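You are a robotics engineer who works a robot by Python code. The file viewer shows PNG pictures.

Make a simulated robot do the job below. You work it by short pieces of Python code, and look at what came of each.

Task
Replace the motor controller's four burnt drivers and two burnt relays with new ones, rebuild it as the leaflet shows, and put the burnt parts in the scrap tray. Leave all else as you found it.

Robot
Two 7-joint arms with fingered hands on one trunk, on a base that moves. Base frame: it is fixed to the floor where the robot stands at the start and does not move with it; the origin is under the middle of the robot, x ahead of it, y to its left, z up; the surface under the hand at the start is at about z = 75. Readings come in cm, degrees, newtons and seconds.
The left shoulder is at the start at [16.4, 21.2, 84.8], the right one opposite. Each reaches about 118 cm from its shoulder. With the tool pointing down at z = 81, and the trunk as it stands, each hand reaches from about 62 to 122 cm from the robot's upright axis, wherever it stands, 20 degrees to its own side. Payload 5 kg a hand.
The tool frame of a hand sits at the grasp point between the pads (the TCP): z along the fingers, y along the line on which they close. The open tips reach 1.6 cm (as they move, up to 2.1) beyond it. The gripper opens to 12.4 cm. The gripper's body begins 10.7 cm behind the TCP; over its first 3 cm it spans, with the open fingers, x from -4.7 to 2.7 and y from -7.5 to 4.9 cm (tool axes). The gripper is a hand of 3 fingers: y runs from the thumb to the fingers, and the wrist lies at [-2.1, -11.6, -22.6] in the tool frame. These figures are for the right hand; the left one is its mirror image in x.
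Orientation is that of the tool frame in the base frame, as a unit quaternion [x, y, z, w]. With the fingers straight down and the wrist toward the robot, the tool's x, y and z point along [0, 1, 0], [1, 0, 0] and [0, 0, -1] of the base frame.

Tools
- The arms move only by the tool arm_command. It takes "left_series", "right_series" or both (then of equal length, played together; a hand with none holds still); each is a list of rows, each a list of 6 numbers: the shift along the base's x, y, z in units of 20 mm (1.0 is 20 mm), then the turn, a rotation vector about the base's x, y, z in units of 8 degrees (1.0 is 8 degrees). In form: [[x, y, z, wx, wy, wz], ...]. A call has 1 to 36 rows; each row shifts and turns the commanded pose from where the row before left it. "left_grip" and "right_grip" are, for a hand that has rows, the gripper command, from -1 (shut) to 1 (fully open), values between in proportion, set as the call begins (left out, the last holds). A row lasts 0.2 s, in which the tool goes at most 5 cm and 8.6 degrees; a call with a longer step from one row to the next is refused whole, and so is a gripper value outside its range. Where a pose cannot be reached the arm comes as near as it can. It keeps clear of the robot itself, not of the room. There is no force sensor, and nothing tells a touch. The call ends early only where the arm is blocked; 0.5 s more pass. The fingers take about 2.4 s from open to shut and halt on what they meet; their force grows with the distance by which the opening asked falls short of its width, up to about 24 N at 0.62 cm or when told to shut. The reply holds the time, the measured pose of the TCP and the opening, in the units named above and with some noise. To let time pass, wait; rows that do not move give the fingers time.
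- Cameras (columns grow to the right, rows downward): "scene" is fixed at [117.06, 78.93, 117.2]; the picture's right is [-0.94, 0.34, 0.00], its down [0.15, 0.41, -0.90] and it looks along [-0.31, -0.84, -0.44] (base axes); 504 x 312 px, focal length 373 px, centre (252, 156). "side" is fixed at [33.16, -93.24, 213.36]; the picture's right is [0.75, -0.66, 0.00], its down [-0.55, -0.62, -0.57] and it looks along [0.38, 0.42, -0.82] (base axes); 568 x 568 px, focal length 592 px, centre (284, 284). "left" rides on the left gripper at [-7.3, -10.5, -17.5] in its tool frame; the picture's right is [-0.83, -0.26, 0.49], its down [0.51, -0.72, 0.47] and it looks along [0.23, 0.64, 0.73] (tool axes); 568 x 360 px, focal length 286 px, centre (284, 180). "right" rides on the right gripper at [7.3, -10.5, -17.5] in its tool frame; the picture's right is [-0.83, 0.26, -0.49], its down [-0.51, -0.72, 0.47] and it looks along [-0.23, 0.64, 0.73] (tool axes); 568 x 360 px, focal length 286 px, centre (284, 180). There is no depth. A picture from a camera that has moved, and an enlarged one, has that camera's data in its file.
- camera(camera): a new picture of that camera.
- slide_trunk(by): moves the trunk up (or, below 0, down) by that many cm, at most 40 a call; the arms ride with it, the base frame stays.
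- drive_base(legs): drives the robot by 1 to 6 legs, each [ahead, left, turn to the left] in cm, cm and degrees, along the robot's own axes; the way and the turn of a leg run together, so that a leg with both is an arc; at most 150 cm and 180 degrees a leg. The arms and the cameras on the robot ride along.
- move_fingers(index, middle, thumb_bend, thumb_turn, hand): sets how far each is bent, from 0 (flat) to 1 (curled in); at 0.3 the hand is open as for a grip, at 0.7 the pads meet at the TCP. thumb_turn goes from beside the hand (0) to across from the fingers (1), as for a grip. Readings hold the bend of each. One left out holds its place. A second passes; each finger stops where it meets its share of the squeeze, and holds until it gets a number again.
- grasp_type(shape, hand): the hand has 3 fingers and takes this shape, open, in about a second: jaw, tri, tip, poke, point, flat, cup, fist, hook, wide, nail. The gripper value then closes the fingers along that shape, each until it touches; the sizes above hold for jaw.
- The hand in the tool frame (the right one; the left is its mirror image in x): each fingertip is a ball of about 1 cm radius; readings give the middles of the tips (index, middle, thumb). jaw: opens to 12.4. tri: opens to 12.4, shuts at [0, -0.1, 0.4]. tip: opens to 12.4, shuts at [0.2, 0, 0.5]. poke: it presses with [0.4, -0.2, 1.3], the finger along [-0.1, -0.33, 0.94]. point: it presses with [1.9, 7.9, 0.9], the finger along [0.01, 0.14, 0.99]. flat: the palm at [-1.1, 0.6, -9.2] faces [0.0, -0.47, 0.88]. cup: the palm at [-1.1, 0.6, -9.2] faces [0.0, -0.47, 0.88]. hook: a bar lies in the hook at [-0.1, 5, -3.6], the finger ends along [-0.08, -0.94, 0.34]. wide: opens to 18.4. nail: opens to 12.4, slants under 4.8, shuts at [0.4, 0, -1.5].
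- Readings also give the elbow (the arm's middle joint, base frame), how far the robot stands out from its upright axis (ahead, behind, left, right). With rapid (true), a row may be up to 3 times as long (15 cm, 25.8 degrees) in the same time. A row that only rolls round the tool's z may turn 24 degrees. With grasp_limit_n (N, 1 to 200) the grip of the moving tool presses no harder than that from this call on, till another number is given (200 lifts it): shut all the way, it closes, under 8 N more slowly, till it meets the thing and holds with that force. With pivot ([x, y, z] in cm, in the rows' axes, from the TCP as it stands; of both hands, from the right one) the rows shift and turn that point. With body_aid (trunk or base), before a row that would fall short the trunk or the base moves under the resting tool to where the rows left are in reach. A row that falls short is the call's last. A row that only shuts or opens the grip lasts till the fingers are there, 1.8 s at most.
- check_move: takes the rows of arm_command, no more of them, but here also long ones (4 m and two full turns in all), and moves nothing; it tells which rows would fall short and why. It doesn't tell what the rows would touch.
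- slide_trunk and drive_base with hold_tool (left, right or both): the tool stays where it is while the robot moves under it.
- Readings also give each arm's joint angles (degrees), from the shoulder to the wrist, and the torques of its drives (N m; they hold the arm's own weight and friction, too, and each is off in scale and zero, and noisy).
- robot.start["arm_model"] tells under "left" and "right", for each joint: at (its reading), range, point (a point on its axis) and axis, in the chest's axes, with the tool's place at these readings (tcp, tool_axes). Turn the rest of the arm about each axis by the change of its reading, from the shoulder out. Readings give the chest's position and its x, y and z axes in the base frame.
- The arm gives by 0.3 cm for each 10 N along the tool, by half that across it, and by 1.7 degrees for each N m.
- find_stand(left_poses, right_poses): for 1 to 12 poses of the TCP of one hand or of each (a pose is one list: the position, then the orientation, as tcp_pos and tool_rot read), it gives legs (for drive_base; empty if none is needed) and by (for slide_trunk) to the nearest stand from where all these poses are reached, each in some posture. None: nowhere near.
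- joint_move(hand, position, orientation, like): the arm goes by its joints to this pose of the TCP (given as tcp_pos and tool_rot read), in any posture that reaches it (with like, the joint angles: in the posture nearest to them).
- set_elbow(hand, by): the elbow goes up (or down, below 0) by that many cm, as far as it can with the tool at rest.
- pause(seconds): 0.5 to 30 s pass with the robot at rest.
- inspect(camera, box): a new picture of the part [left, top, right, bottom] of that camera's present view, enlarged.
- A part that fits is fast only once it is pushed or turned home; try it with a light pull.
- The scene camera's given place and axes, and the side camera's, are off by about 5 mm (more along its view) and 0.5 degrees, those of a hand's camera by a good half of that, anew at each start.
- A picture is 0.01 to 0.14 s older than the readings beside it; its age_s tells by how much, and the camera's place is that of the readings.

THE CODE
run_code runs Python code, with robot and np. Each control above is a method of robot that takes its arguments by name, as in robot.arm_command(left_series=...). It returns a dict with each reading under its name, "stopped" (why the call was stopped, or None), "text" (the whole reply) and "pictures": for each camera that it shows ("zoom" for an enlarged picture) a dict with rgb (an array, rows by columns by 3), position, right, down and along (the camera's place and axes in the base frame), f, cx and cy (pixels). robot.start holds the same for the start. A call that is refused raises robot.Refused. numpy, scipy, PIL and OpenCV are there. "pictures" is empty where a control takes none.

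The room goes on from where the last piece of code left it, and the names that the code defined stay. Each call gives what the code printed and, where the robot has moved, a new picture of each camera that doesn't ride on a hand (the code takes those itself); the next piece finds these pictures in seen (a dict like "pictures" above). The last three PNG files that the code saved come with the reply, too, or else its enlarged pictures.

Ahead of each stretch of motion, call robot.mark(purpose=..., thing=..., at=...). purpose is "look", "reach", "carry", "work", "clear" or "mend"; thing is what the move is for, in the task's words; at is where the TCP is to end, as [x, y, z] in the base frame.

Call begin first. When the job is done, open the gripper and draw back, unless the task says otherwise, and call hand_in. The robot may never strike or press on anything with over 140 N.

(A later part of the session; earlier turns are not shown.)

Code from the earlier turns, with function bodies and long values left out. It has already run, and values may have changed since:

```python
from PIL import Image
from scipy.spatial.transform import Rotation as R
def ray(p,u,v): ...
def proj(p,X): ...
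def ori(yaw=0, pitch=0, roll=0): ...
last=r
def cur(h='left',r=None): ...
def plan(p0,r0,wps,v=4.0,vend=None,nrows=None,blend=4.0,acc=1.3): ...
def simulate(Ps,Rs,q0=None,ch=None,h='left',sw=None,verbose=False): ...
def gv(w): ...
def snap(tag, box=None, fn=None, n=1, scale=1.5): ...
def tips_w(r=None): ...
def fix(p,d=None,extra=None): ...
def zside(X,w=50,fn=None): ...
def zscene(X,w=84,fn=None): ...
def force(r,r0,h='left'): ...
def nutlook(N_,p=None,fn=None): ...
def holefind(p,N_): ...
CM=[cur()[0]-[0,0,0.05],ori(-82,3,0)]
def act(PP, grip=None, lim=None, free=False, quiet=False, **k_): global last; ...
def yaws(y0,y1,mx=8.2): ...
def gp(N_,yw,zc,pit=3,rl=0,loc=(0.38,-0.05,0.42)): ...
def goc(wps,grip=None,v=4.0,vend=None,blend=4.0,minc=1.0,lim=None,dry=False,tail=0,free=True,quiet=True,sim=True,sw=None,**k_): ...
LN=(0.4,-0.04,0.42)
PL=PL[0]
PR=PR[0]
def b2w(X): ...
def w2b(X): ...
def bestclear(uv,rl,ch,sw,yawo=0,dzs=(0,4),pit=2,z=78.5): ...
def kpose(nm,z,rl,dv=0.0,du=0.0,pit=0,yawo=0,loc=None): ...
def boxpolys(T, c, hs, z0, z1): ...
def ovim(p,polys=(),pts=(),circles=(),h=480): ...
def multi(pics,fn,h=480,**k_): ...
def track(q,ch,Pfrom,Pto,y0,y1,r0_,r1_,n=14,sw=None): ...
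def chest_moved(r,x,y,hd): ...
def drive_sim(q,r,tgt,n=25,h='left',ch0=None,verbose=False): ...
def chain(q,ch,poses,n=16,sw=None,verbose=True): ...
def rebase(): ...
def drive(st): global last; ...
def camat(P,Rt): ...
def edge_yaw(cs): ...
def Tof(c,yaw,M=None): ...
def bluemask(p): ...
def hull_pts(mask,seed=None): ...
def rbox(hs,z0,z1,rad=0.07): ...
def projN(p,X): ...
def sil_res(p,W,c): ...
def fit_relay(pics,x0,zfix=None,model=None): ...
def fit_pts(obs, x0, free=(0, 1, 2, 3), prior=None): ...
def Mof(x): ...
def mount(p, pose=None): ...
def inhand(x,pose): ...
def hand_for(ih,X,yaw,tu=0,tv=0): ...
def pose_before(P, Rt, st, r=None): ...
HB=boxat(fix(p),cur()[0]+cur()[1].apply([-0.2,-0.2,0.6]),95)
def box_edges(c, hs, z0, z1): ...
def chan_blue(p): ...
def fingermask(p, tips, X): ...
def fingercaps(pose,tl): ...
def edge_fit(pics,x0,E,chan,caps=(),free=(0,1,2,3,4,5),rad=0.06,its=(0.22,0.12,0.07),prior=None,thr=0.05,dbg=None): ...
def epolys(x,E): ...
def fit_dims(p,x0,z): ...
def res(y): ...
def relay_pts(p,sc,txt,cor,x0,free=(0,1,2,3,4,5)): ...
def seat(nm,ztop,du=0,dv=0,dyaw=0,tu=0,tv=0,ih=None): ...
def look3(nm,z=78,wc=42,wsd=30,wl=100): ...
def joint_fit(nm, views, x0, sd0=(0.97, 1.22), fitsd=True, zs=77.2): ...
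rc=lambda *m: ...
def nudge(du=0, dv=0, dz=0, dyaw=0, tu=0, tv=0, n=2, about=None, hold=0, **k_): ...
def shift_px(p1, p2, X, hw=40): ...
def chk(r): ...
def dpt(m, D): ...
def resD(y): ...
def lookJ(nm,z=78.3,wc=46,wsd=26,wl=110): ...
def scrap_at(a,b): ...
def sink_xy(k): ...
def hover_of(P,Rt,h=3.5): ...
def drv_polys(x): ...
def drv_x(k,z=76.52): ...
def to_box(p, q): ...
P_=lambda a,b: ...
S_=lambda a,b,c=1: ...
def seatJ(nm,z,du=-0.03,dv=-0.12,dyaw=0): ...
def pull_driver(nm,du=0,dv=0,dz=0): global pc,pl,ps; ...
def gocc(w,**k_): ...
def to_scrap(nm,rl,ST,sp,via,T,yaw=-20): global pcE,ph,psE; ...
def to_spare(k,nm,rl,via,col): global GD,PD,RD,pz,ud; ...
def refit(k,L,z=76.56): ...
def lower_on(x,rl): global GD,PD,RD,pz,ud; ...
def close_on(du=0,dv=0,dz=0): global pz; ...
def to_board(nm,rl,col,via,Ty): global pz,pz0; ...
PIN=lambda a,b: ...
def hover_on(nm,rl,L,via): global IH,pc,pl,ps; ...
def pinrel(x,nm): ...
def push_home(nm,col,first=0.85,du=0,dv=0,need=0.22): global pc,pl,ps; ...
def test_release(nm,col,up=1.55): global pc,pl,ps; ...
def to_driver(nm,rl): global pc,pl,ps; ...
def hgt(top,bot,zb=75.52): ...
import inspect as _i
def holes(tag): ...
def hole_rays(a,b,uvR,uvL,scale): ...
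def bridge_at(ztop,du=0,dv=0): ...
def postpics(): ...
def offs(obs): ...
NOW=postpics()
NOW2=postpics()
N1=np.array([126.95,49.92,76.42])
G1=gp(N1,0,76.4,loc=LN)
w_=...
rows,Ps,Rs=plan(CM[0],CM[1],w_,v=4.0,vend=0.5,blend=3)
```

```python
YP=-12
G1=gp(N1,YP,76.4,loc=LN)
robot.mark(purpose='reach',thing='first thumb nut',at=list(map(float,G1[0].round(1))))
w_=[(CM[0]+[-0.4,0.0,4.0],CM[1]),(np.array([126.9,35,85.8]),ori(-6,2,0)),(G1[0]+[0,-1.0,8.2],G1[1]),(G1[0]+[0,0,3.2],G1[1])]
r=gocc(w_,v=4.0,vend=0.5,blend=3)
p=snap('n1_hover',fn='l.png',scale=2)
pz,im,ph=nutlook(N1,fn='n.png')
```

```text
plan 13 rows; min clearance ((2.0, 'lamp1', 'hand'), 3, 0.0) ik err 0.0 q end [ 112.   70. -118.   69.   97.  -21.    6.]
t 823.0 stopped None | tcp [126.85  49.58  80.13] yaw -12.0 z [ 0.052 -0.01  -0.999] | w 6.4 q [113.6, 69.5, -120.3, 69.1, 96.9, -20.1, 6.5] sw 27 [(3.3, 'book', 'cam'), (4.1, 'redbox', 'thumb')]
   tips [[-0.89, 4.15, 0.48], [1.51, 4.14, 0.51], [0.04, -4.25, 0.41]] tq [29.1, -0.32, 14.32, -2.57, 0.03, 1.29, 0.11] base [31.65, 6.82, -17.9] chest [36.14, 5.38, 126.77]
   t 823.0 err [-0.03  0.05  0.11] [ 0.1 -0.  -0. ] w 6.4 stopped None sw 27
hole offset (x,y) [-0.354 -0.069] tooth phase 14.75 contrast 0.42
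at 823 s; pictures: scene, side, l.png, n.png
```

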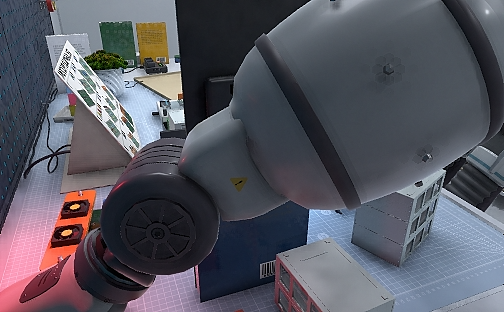

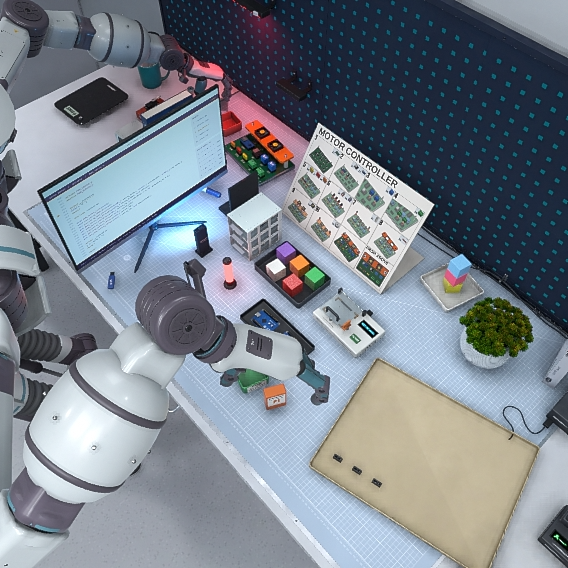

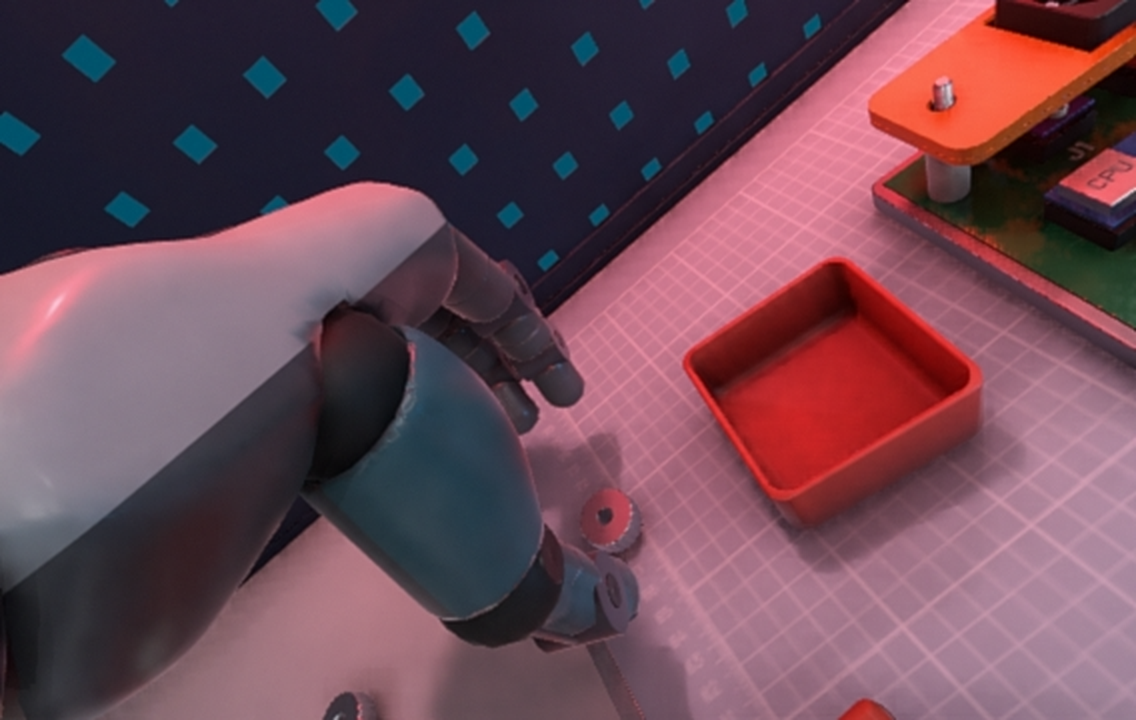

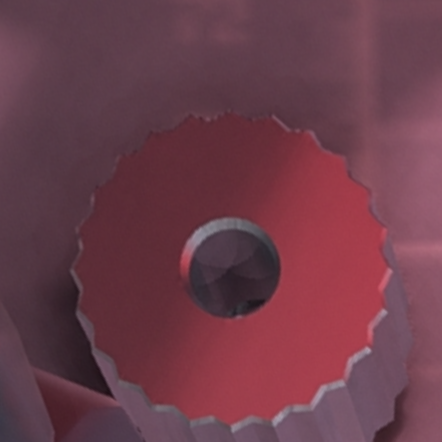

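```python
N1=np.array([126.58,49.85,76.45]);G1=gp(N1,YP,76.42,loc=LN);r0=last
r=chk(goc([(G1[0]+[0,0,1.6],G1[1]),G1],v=1.2,vend=0.3,blend=1.2,grip=gv(3.3),lim=10,quiet=False))
print(force(r,r0).round(1),tips_w().round(2))
pz,im,ph=nutlook(N1,fn='n.png');Image.fromarray(pz['rgb']).resize((1136,720),Image.LANCZOS).save('a.png')
```

```text
plan 4 rows; min clearance ((2.3, 'redbox', 'thumb'), 4, 0.0) ik err 0.0 q end [ 110.   68. -120.   67.   99.  -17.    5.]
t 824.2 stopped None | tcp [126.49  49.35  76.98] yaw -12.0 z [ 0.054 -0.01  -0.998] | w 3.36 q [109.6, 68.2, -119.3, 67.3, 98.0, -17.2, 5.9] sw 29 [(2.4, 'redbox', 'thumb'), (3.2, 'book', 'cam')]
   tips [[-0.88, 2.48, 0.51], [1.47, 2.6, 0.52], [0.06, -2.74, 0.31]] tq [29.17, 2.76, 14.14, -2.03, 0.16, 1.29, 0.26] base [31.65, 6.82, -17.9] chest [36.13, 5.39, 126.77]
   t 824.2 err [-0.02 -0.11  0.14] [ 0.1 -0.2 -0. ] w 3.36 stopped None sw 29
[-2.8  0.5  3.2] [[128.76  47.97  76.61]
 [129.36  50.24  76.61]
 [123.84  49.98  76.52]]
hole offset (x,y) [0.092 0.119] tooth phase 14.75 contrast 0.52
at 824 s; pictures: scene, side, n.png, a.png
```

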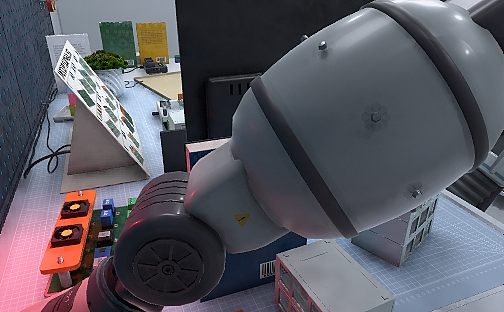

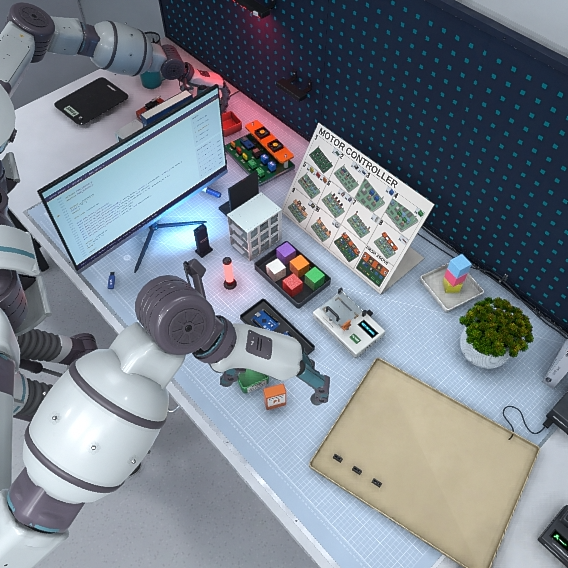

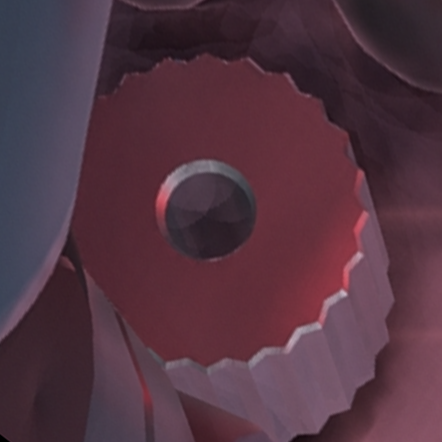

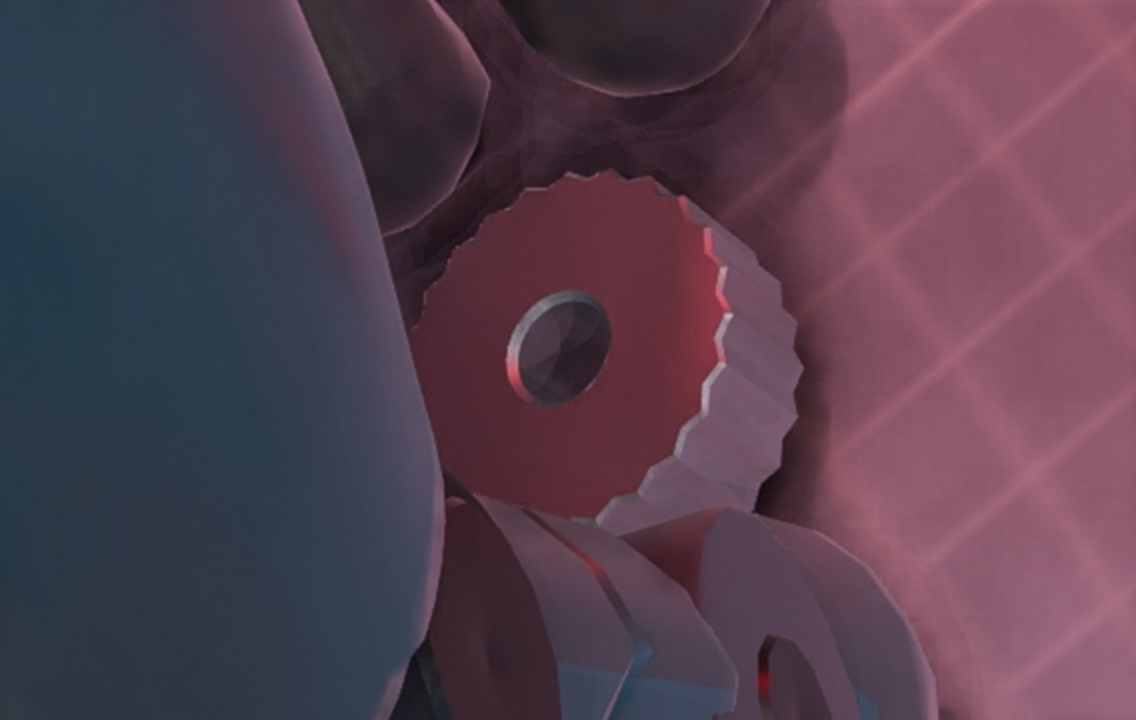

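```python
def nut_in_tool(pz,ztool):
    # the hole's centre in the tool frame, given the top's depth along the tool
    m=mount(pz);tp,Rt=pz['tool'];g=tp+Rt.apply([0.4,-0.04,ztool]);c,im=holefind(m,g)
    o=np.array(m['position']);d=c-o;n=Rt.apply([0,0,1]);c=o+d*((g-o)@n)/(d@n);return Rt.inv().apply(c-tp),im
tp,Rt=cur();c,_=nut_in_tool(pz,tp[2]-76.48);print(c)
d=Rt.apply([c[0]-0.38,c[1]+0.06,0]);d[2]=-0.2;print(d);r0=last
r=chk(act([(CM[0]+d,CM[1])]*5,grip=gv(1.0),lim=9));print(force(r,r0).round(1),tips_w().round(2))
pz=snap('nutc',HB);c,im=nut_in_tool(pz,cur()[0][2]-76.48);print(c)
multi([pz],'a.png',h=720)
```

```text
[0.319 0.09  0.5  ]
[ 0.134 -0.091 -0.2  ]
t 825.4 stopped None | tcp [126.67  49.24  76.71] yaw -12.0 z [ 0.055 -0.007 -0.998] | w 1.99 q [109.3, 67.9, -119.2, 67.1, 98.1, -17.1, 5.9] sw 29 [(2.4, 'redbox', 'thumb'), (3.0, 'book', 'cam')]
   tips [[-0.94, 1.42, 0.34], [1.64, 1.87, 0.49], [-0.09, -1.89, 0.29]] tq [28.45, 2.98, 13.25, -2.54, 0.13, 1.08, 0.16] base [31.65, 6.82, -17.9] chest [36.13, 5.38, 126.77]
   t 825.4 err [ 0.03 -0.09  0.02] [ 0.2 -0.1 -0. ] w 1.99 stopped None sw 29
[ 0.1  0.7 -1.3] [[127.88  48.02  76.44]
 [128.86  50.45  76.33]
 [124.82  49.54  76.32]]
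[0.35  0.023 0.23 ]
at 825 s; pictures: scene, side, a.png
```

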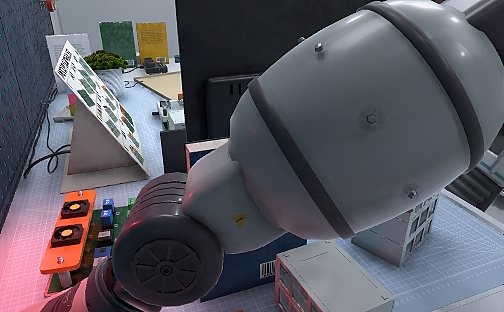

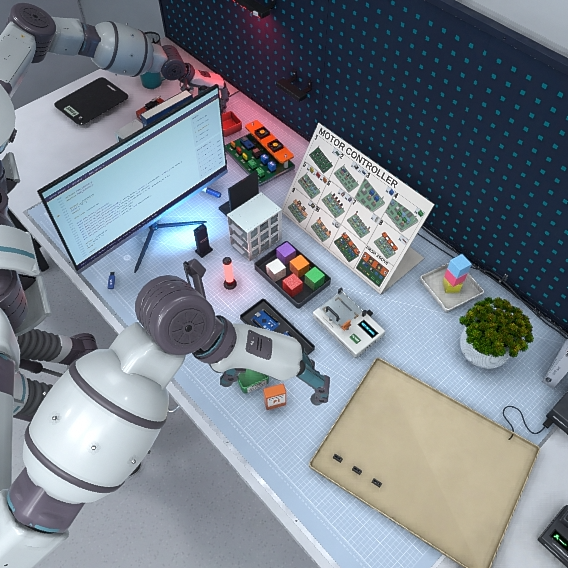

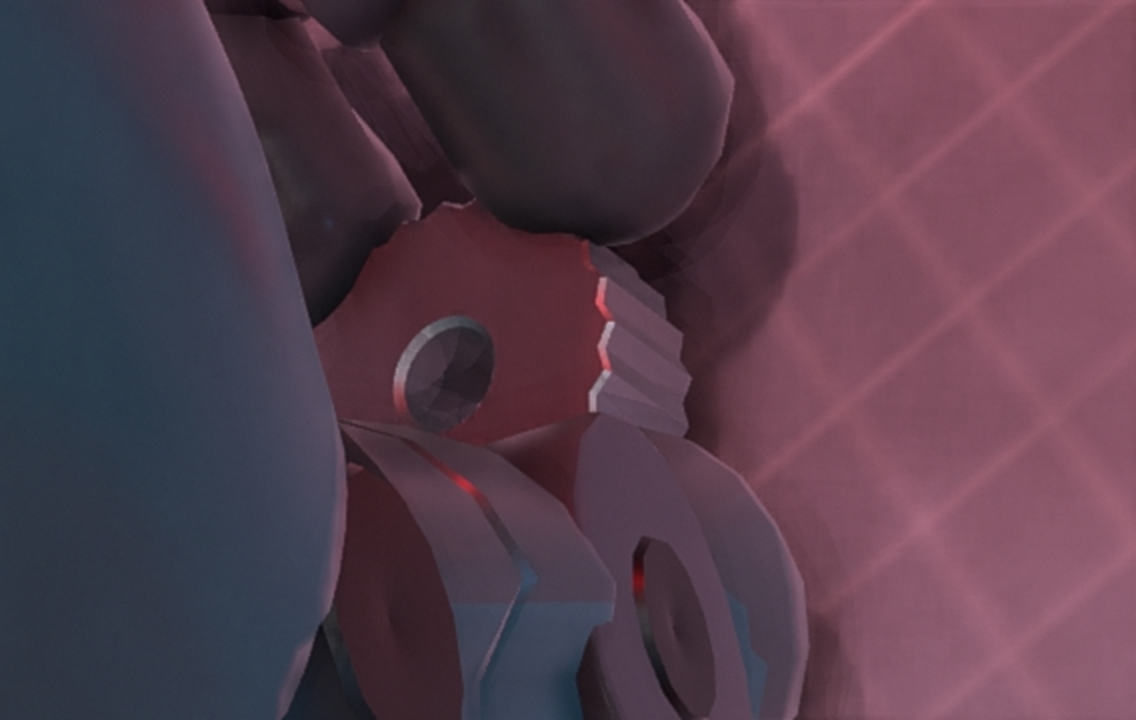

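```python
LNH=np.array(c);pzN=pz
def nut_at(P,ztop,yaw,loc=None,pit=3):
    Rt=ori(yaw,pit,0);return (np.array([P[0],P[1],ztop])-Rt.apply(LNH if loc is None else loc),Rt)
HN=nut_at(PR,83.35,-24)
w_=[(CM[0]+[0,0,8.5],CM[1]),(np.array([126.4,36,86]),ori(-13,3,0)),(np.array([126.3,18,85.6]),ori(-21,3,0)),(HN[0]+[0,0.6,1.2],HN[1]),HN]
rows,Ps,Rs=plan(CM[0],CM[1],w_,v=3.5,vend=0.4,blend=3)
print(simulate(Ps,Rs,verbose=True));print(robot.check_move(left_series=rows)['text'])
```

```text
1 [126.64   49.328  78.023] [ 111.   69. -119.   68.   97.  -18.    6.] 0.0 28 [(2.8, 'redbox', 'thumb'), (3.1, 'book', 'cam')]
2 [126.64   49.328  80.513] [ 113.   70. -119.   70.   95.  -21.    8.] 0.0 26 [(3.1, 'book', 'cam'), (4.3, 'redbox', 'thumb')]
3 [126.636  49.115  83.59 ] [ 117.   72. -119.   72.   93.  -24.    9.] 0.0 24 [(3.3, 'book', 'cam'), (6.7, 'redbox', 'thumb')]
4 [126.604  47.33   85.211] [ 119.   72. -119.   75.   89.  -26.   14.] 0.0 22 [(3.0, 'book', 'cam'), (8.1, 'redbox', 'thumb')]
5 [126.546  44.135  85.506] [ 120.   71. -120.   77.   83.  -26.   21.] 0.0 22 [(2.3, 'book', 'cam'), (8.4, 'redbox', 'thumb')]
6 [126.487  40.84   85.706] [ 120.   69. -120.   79.   78.  -27.   28.] 0.0 22 [(2.4, 'book', 'cam'), (8.6, 'wall', 'hand')]
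7 [126.43   37.545  85.891] [ 120.   68. -120.   81.   73.  -29.   34.] 0.0 21 [(3.5, 'book', 'cam'), (8.6, 'wall', 'hand')]
8 [126.392  34.248  85.95 ] [ 120.   66. -119.   83.   70.  -30.   38.] 0.0 21 [(4.8, 'book', 'wrist'), (6.8, 'lamp1', 'hand')]
9 [126.372  30.947  85.888] [ 120.   64. -119.   84.   68.  -30.   40.] 0.0 21 [(4.4, 'lamp1', 'hand'), (4.7, 'book', 'wrist')]
10 [126.354  27.647  85.814] [ 119.   62. -118.   84.   66.  -31.   42.] 0.0 21 [(3.1, 'lamp1', 'hand'), (5.4, 'book', 'wrist')]
11 [126.335  24.346  85.741] [ 119.   59. -118.   84.   65.  -31.   44.] 0.0 21 [(3.0, 'lamp1', 'hand'), (4.3, 'monitor', 'cam')]
12 [126.317  21.046  85.668] [ 119.   57. -118.   84.   64.  -32.   46.] 0.0 21 [(3.0, 'lamp1', 'hand'), (3.3, 'monitor', 'cam')]
13 [126.316  17.769  85.494] [ 118.   55. -117.   84.   63.  -32.   47.] 0.0 21 [(3.0, 'lamp1', 'hand'), (3.2, 'monitor', 'cam')]
14 [126.344  14.984  85.18 ] [ 118.   52. -117.   83.   63.  -32.   47.] 0.0 21 [(3.1, 'lamp1', 'hand'), (3.5, 'monitor', 'wrist')]
15 [126.374  12.893  84.889] [ 117.   50. -117.   83.   63.  -32.   48.] 0.0 21 [(2.9, 'monitor', 'wrist'), (3.6, 'lamp1', 'hand')]
16 [126.386  11.824  84.225] [ 116.   49. -117.   82.   62.  -31.   48.] 0.0 21 [(2.7, 'monitor', 'fore5'), (4.3, 'lamp1', 'hand')]
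17 [126.386  11.499  83.578] [ 116.   49. -117.   82.   62.  -31.   49.] 0.0 21 [(2.5, 'monitor', 'fore5'), (4.6, 'lamp1', 'hand')]
(array([ 115.858,   48.799, -116.52 ,   81.616,   61.786,  -31.188,   48.938]), ((2.3, 'book', 'cam'), 5, 0.0), 0.0)
every row is in reach
left fingertips at the last pose, as now bent (base frame): [[127.3, 10.1, 83.3], [128.8, 12.2, 83.2], [124.6, 12.1, 83.2]]
at 825 s; pictures: scene, side
```

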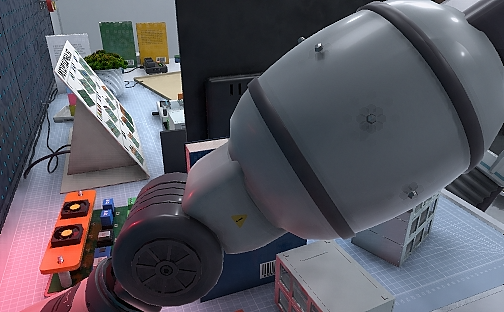

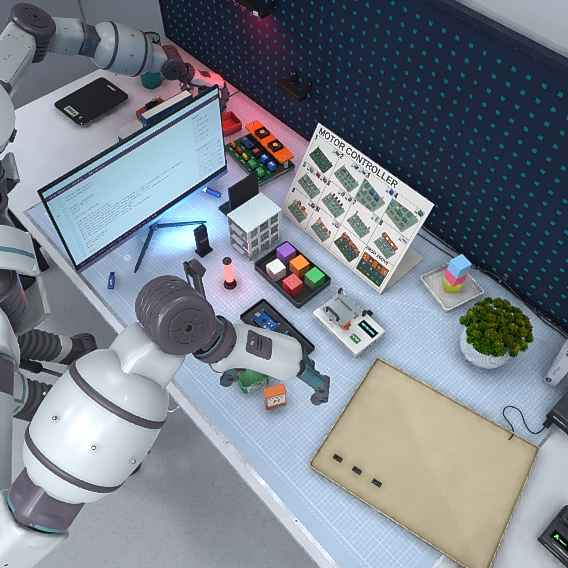

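```python
REFP=postpics()
robot.mark(purpose='carry',thing='thumb nut to the right post',at=list(map(float,HN[0].round(1))))
r=gocc(w_,v=3.5,vend=0.4,blend=3)
def nutpics(P):
    return snap('nh',HB),zscene(np.array(P)+[0,0,0.6],w=40),zside(np.array(P)+[0,0,0.6],w=22)
pl,pc,ps=nutpics(PR)
c,im=nut_in_tool(pl,LNH[2]);print(c)
multi([pl,pzN],'a.png',h=560);multi([pc,ps],'b.png',h=700)
```

```text
plan 17 rows; min clearance ((2.3, 'book', 'cam'), 5, 0.0) ik err 0.0 q end [ 116.   49. -117.   82.   62.  -31.   49.]
t 829.3 stopped None | tcp [126.5   11.54  83.57] yaw -23.7 z [ 0.052 -0.021 -0.998] | w 1.67 q [116.9, 48.5, -118.5, 81.9, 60.9, -30.3, 50.9] sw 22 [(2.6, 'monitor', 'fore5'), (4.5, 'lamp1', 'hand')]
   tips [[-0.89, 1.33, 0.41], [1.49, 1.78, 0.47], [0.04, -1.9, 0.27]] tq [39.69, -1.02, 16.47, -0.72, -0.3, 0.79, 0.2] base [31.65, 6.83, -17.9] chest [36.36, 5.44, 126.82]
   t 829.3 err [ 0.11  0.04 -0.01] [ 0.  -0.2  0.3] w 1.67 stopped None sw 22
[ 0.342 -0.048  0.23 ]
at 829 s; pictures: scene, side, a.png, b.png
```

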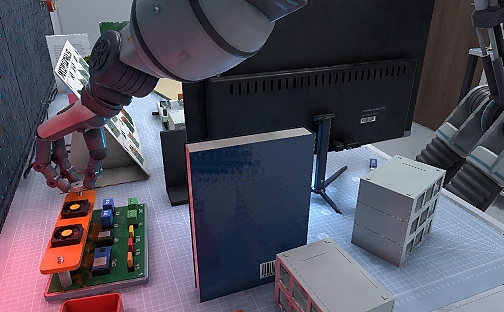

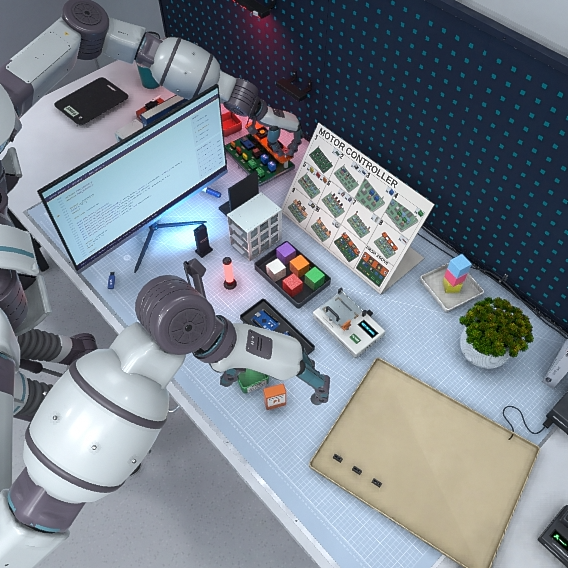

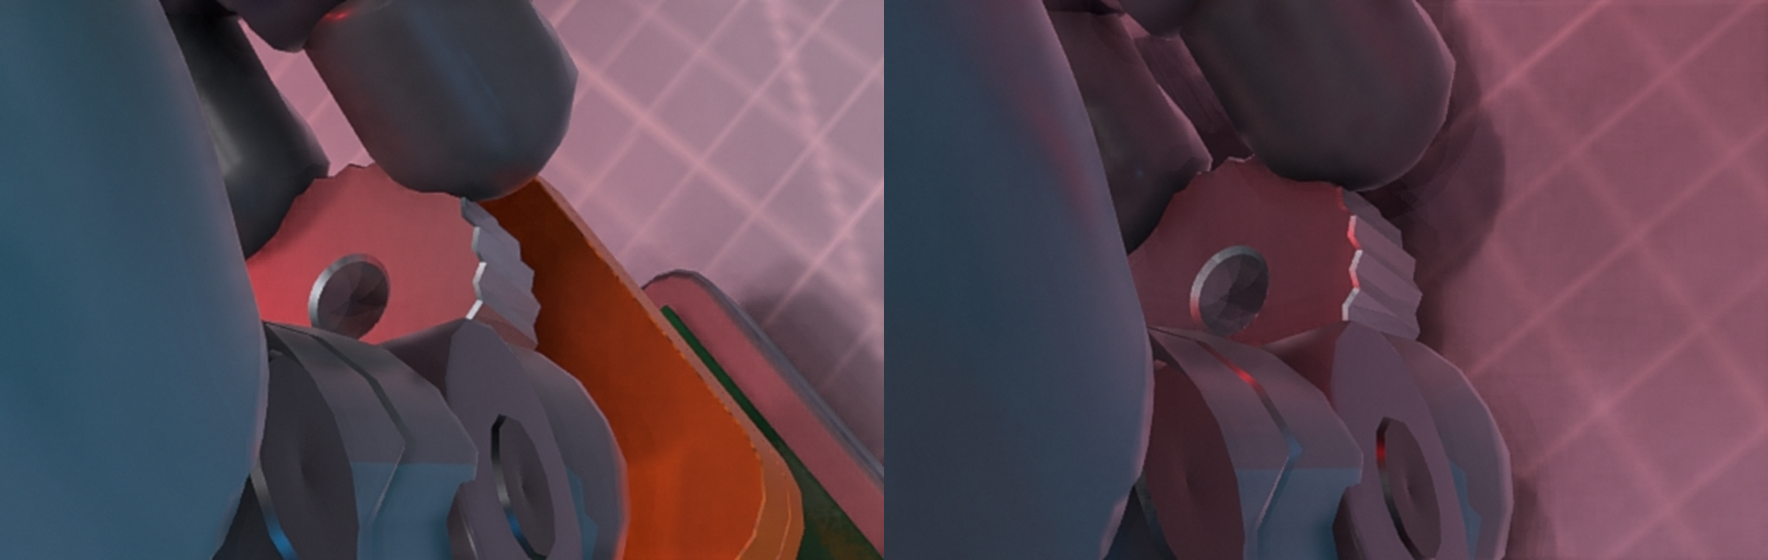

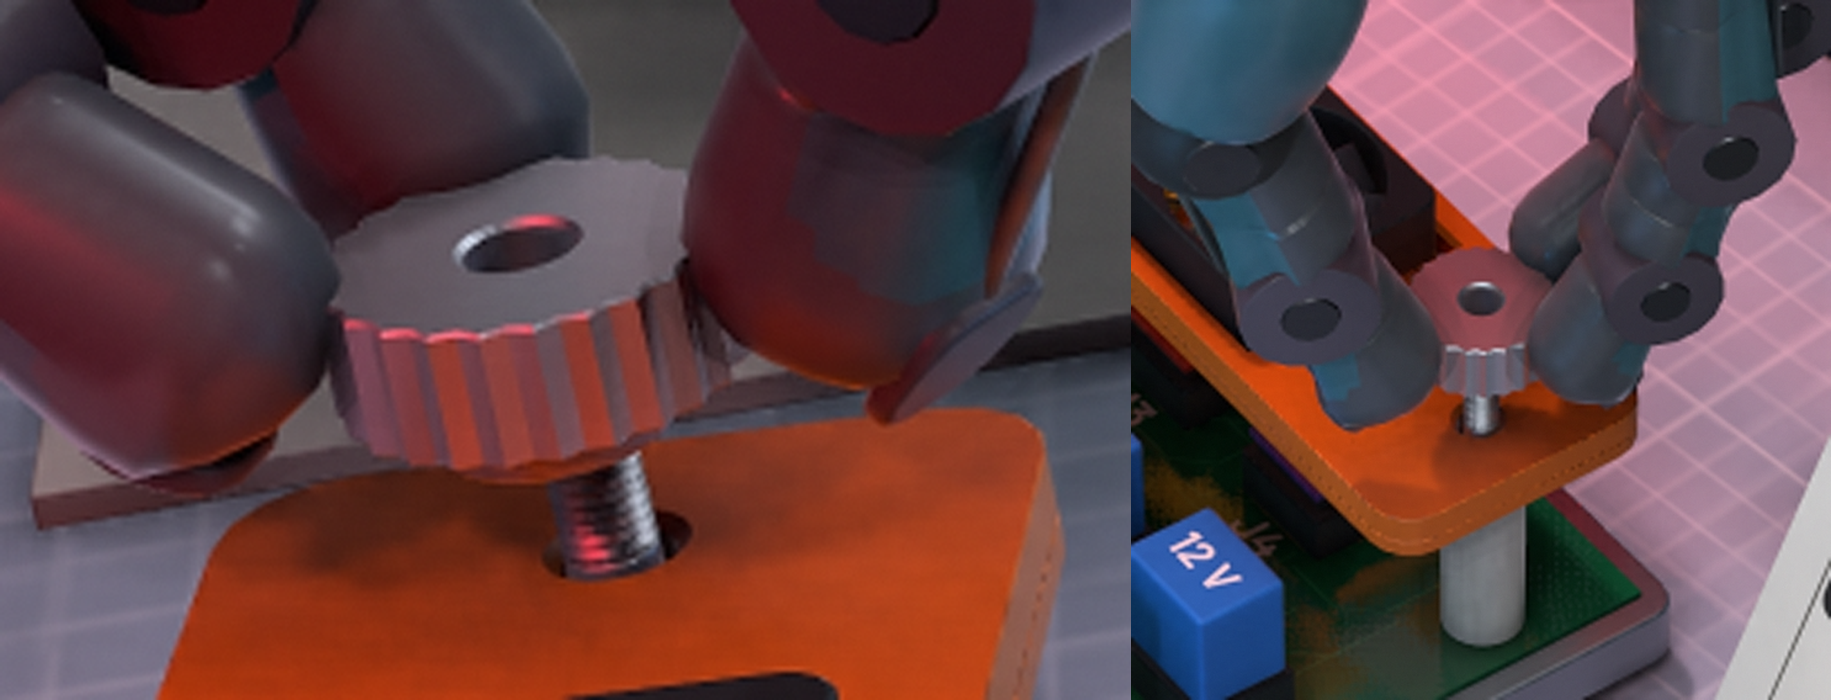

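```python
def tri2(obs):
    A=np.zeros((3,3));b=np.zeros(3)
    for p_,u,v in obs:
        o,d=ray(fix(p_),u,v);d=d/np.linalg.norm(d);M=np.eye(3)-np.outer(d,d);A+=M;b+=M@o
    X=np.linalg.solve(A,b);return X,[(proj(fix(p_),X)-[u,v]).round(1) for p_,u,v in obs]
k1=700/312;k2=700/568
PRt,e=tri2([(REFP[2],301/(370/312),185/(370/312)),(REFP[3],451/(900/568),449/(900/568))]);print(PRt,e)
Xn,e=tri2([(pc,518.5/k1,243/k1),(ps,350.5/k2,298/k2)]);print(Xn,e,Xn-PRt)
tp,Rt=cur();print('by hand',tp+Rt.apply(c))
def ring(X,r_,n=48,M=np.eye(3)):a=np.linspace(0,2*np.pi,n+1)[:-1];return np.array(X)+np.c_[r_*np.cos(a),r_*np.sin(a),0*a]@M.T
multi([pc,ps],'b.png',h=700,polys=[ring(Xn,1.2),ring(Xn,0.385),ring(Xn-[0,0,0.85],1.2),ring(Xn-[0,0,1.35],0.7)])
```

```text
[126.545  11.807  81.636] [array([-1.1, -0.4]), array([-0.6,  0.6])]
[126.682  11.957  83.151] [array([-0.6, -0.2]), array([-0.3,  0.3])] [0.137 0.15  1.514]
by hand [126.606  11.868  83.338]
at 829 s; pictures: b.png
```

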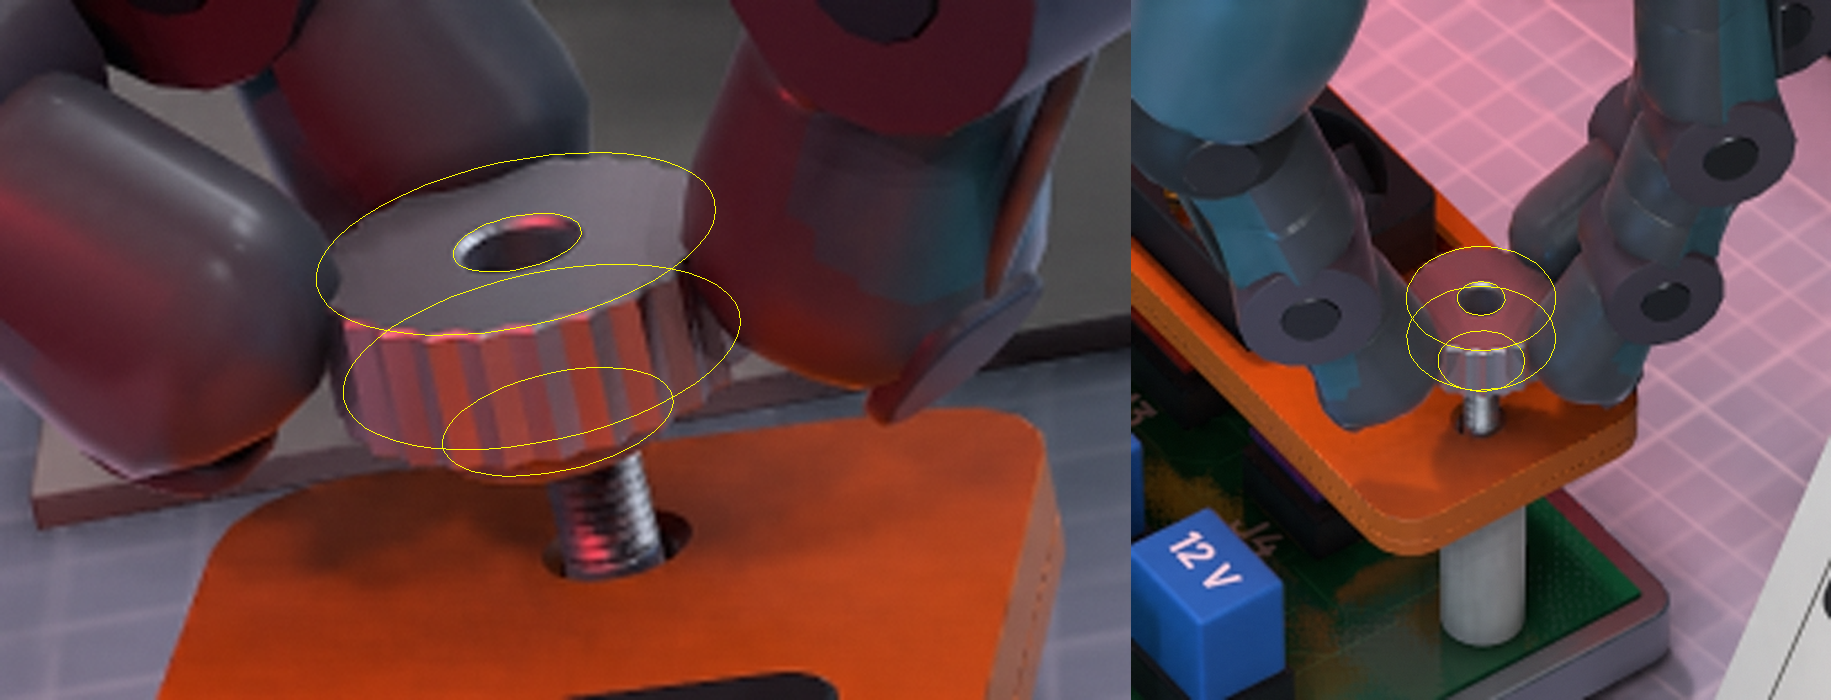

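```python
r0=last
A=CM[0]+[-0.155,-0.14,0]
r=chk(act([(A,CM[1]),(A+[0,0,-0.12],CM[1]),(A+[0,0,-0.38],CM[1]),(A+[0,0,-0.62],CM[1])],quiet=True));print(force(r,r0).round(1),r['left_fingertips'])
pl,pc,ps=nutpics(PR)
c,im=nut_in_tool(pl,LNH[2]);print(c)
Xg=np.array([126.545,11.807,82.53])
multi([pl],'a.png',h=500);multi([pc,ps],'b.png',h=700,polys=[ring(Xg,1.2),ring(Xg,0.385)])
```

```text
t 830.7 err [ 0.02 -0.01 -0.07] [ 0.2  0.1 -0. ] w 1.7 stopped None sw 22
[ 0.1 -0.1 -0. ] [[-0.94, 1.41, 0.43], [1.54, 1.91, 0.52], [0.04, -1.9, 0.27]]
[ 0.346 -0.029  0.23 ]
at 831 s; pictures: scene, side, a.png, b.png
```

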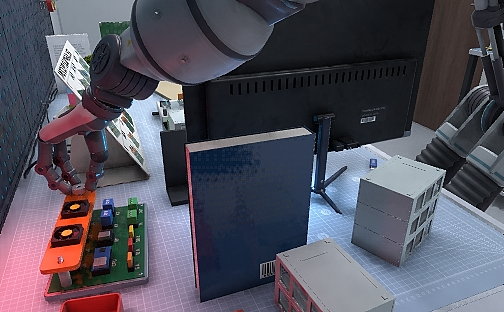

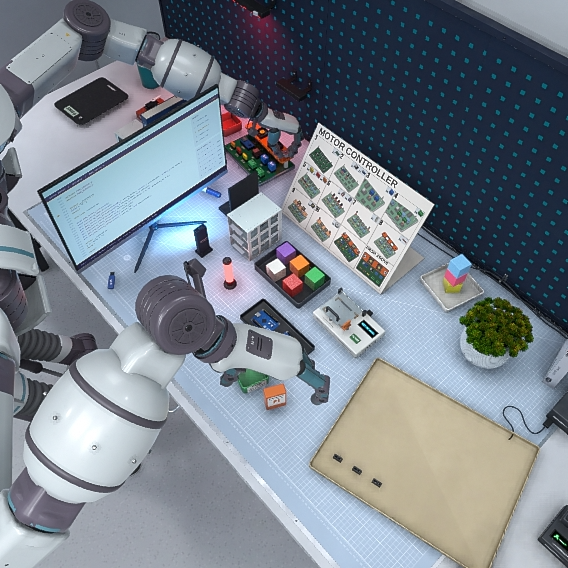

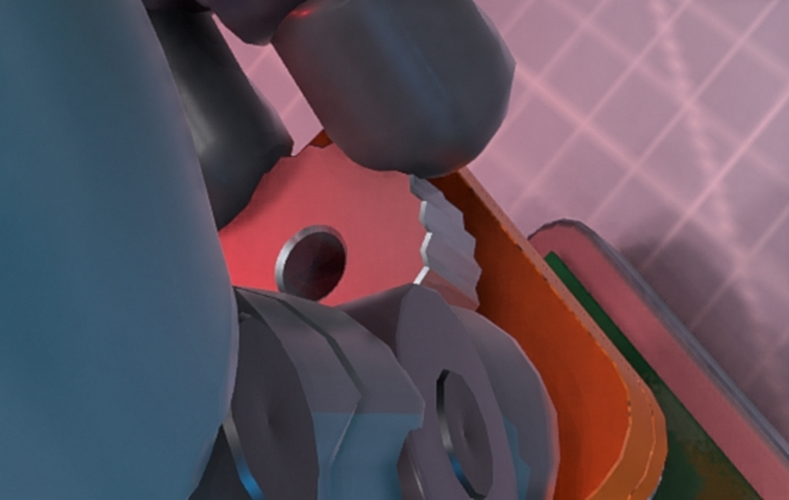

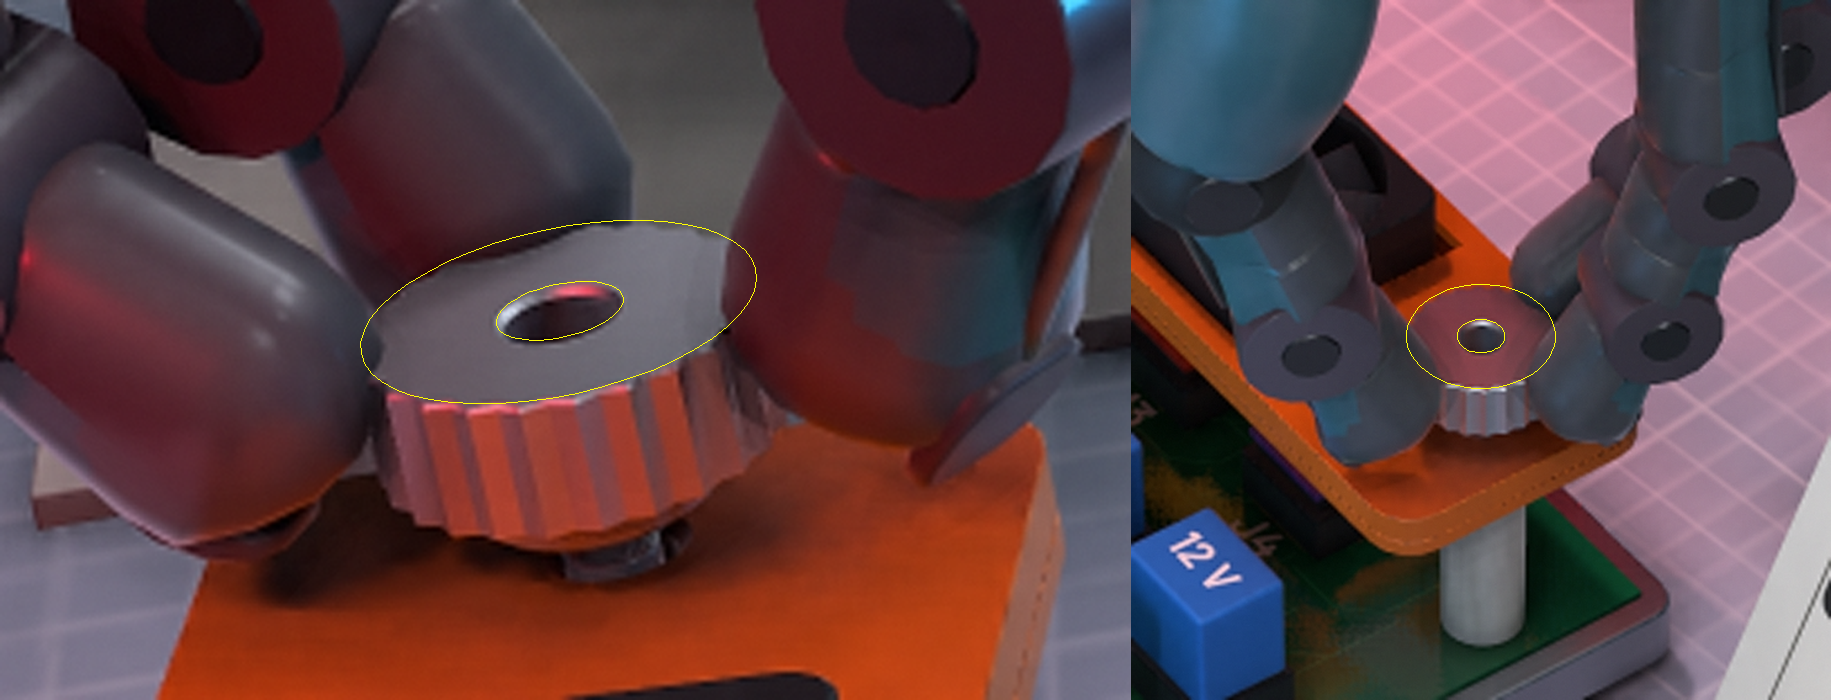

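```python
AX=np.array([126.545,11.807,82.5])
print('loc by CM',CM[1].inv().apply(AX-CM[0]),'by reading',cur()[1].inv().apply(AX-cur()[0]))
def yaw_of(Rt):v=Rt.apply([0,1,0]);return float(np.degrees(np.arctan2(v[1],v[0])))
def turn_rows(c,dy,dz=0,mx=8.4,pre=()):
    PP=[];p0,R0_=CM[0].copy(),CM[1];z0=0
    for z0 in pre:PP.append((p0+[0,0,z0],R0_))
    for y in yaws(0,dy,mx):
        Rz=R.from_euler('z',y,degrees=True);PP.append((c+Rz.apply(p0-c)+[0,0,z0+dz*y/dy],Rz*R0_))
    return PP
locA=(CM[1].inv().apply(AX-CM[0])+np.array([0.40,0.03,0.35]))/2;print(locA)
cA=CM[0]+CM[1].apply(locA)
PP=turn_rows(cA,-93-yaw_of(CM[1]),dz=-0.03,pre=(-0.17,))
print(simulate([CM[0]]+[a for a,b in PP],[CM[1]]+[b for a,b in PP]))
robot.mark(purpose='work',thing='right thumb nut (start it on the thread)',at=list(map(float,PP[-1][0].round(1))))
r=chk(act(PP,grip=gv(1.0),lim=11));print(force(r,r0).round(1))
pl,pc,ps=nutpics(PR)
c,im=nut_in_tool(pl,LNH[2]);print(c)
Xg=np.array([126.545,11.807,82.48])
multi([pl],'a.png',h=500);multi([pc,ps],'b.png',h=700,polys=[ring(Xg,1.2),ring(Xg,0.385)])
```

```text
loc by CM [0.507 0.051 0.459] by reading [0.511 0.032 0.394]
[0.454 0.04  0.405]
(array([ 99.302,  40.227, -86.882,  48.38 , 126.452, -64.637, -80.935]), ((2.3, 'monitor', 'fore5'), 1, 0.0), 0.0)
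t 833.3 stopped None | tcp [126.07  11.77  82.98] yaw -92.9 z [-0.003 -0.058 -0.998] | w 1.69 q [100.8, 40.2, -90.2, 48.0, 129.7, -63.9, -82.1] sw 5 [(2.7, 'lamp1', 'hand'), (4.2, 'book', 'fore19')]
   tips [[-0.86, 1.29, 0.41], [1.48, 1.71, 0.52], [-0.09, -1.83, 0.31]] tq [45.55, 2.77, 13.78, 1.88, 1.54, 1.03, 0.01] base [31.65, 6.82, -17.9] chest [36.28, 5.42, 126.65]
   t 833.3 err [ 0.01 -0.08  0.22] [-0.3  0.1  0.1] w 1.69 stopped None sw 5
[-0.5 -1.8  5.9]
[ 0.386 -0.147  0.23 ]
at 833 s; pictures: scene, side, a.png, b.png
```

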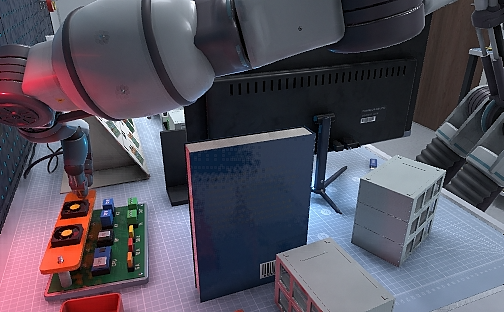

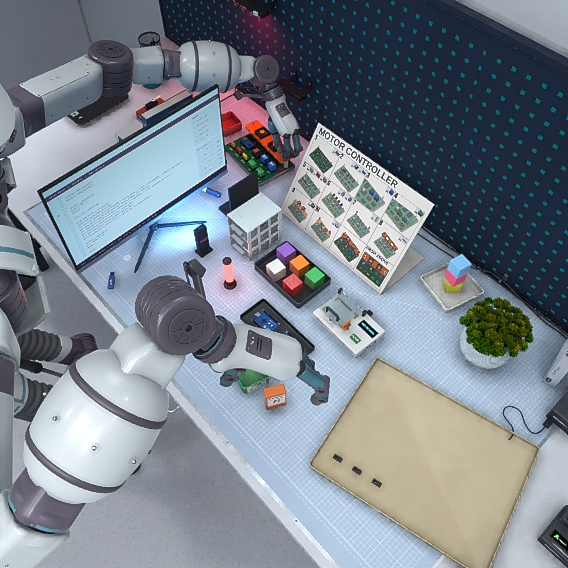

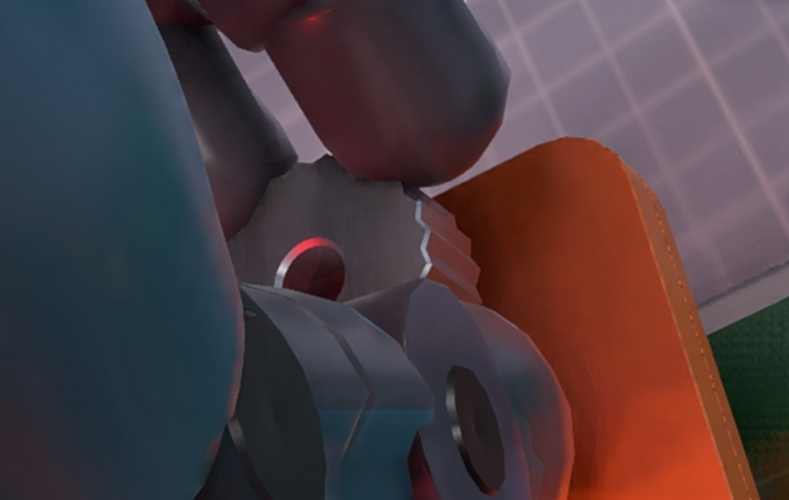

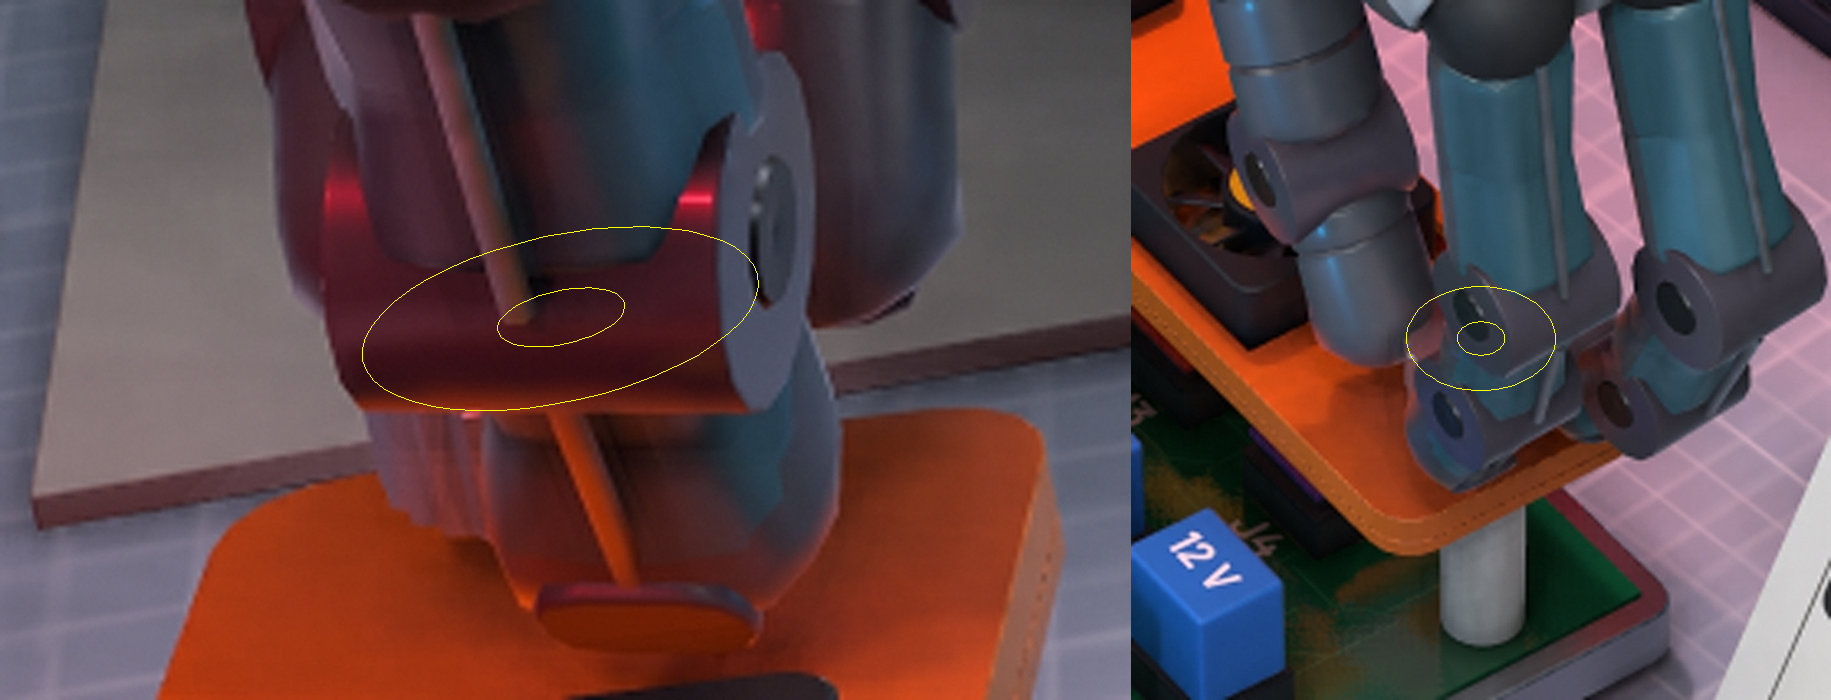

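```python
pc1,pl1=pc,pl;r1=last
robot.mark(purpose='work',thing='right thumb nut (light pull: has the thread caught)',at=list(map(float,(CM[0]+[0,0,0.4]).round(1))))
r=chk(act([(CM[0]+[0,0,0.2],CM[1]),(CM[0]+[0,0,0.4],CM[1])],quiet=True));print(force(r,r1).round(1),r['left_fingertips'])
pl,pc,ps=nutpics(PR)
multi([pl1,pl],'a.png',h=500);multi([pc1,pc],'b.png',h=560,polys=[ring(Xg,1.2),ring(Xg-[0,0,0.95],1.2)])
```

```text
t 834.0 err [-0.11 -0.05 -0.23] [-0.1  0.1  0.1] w 1.67 stopped None sw 5
[-0.5  1.3  5.2] [[-0.86, 1.29, 0.41], [1.48, 1.71, 0.52], [-0.09, -1.83, 0.31]]
at 834 s; pictures: scene, side, a.png, b.png
```

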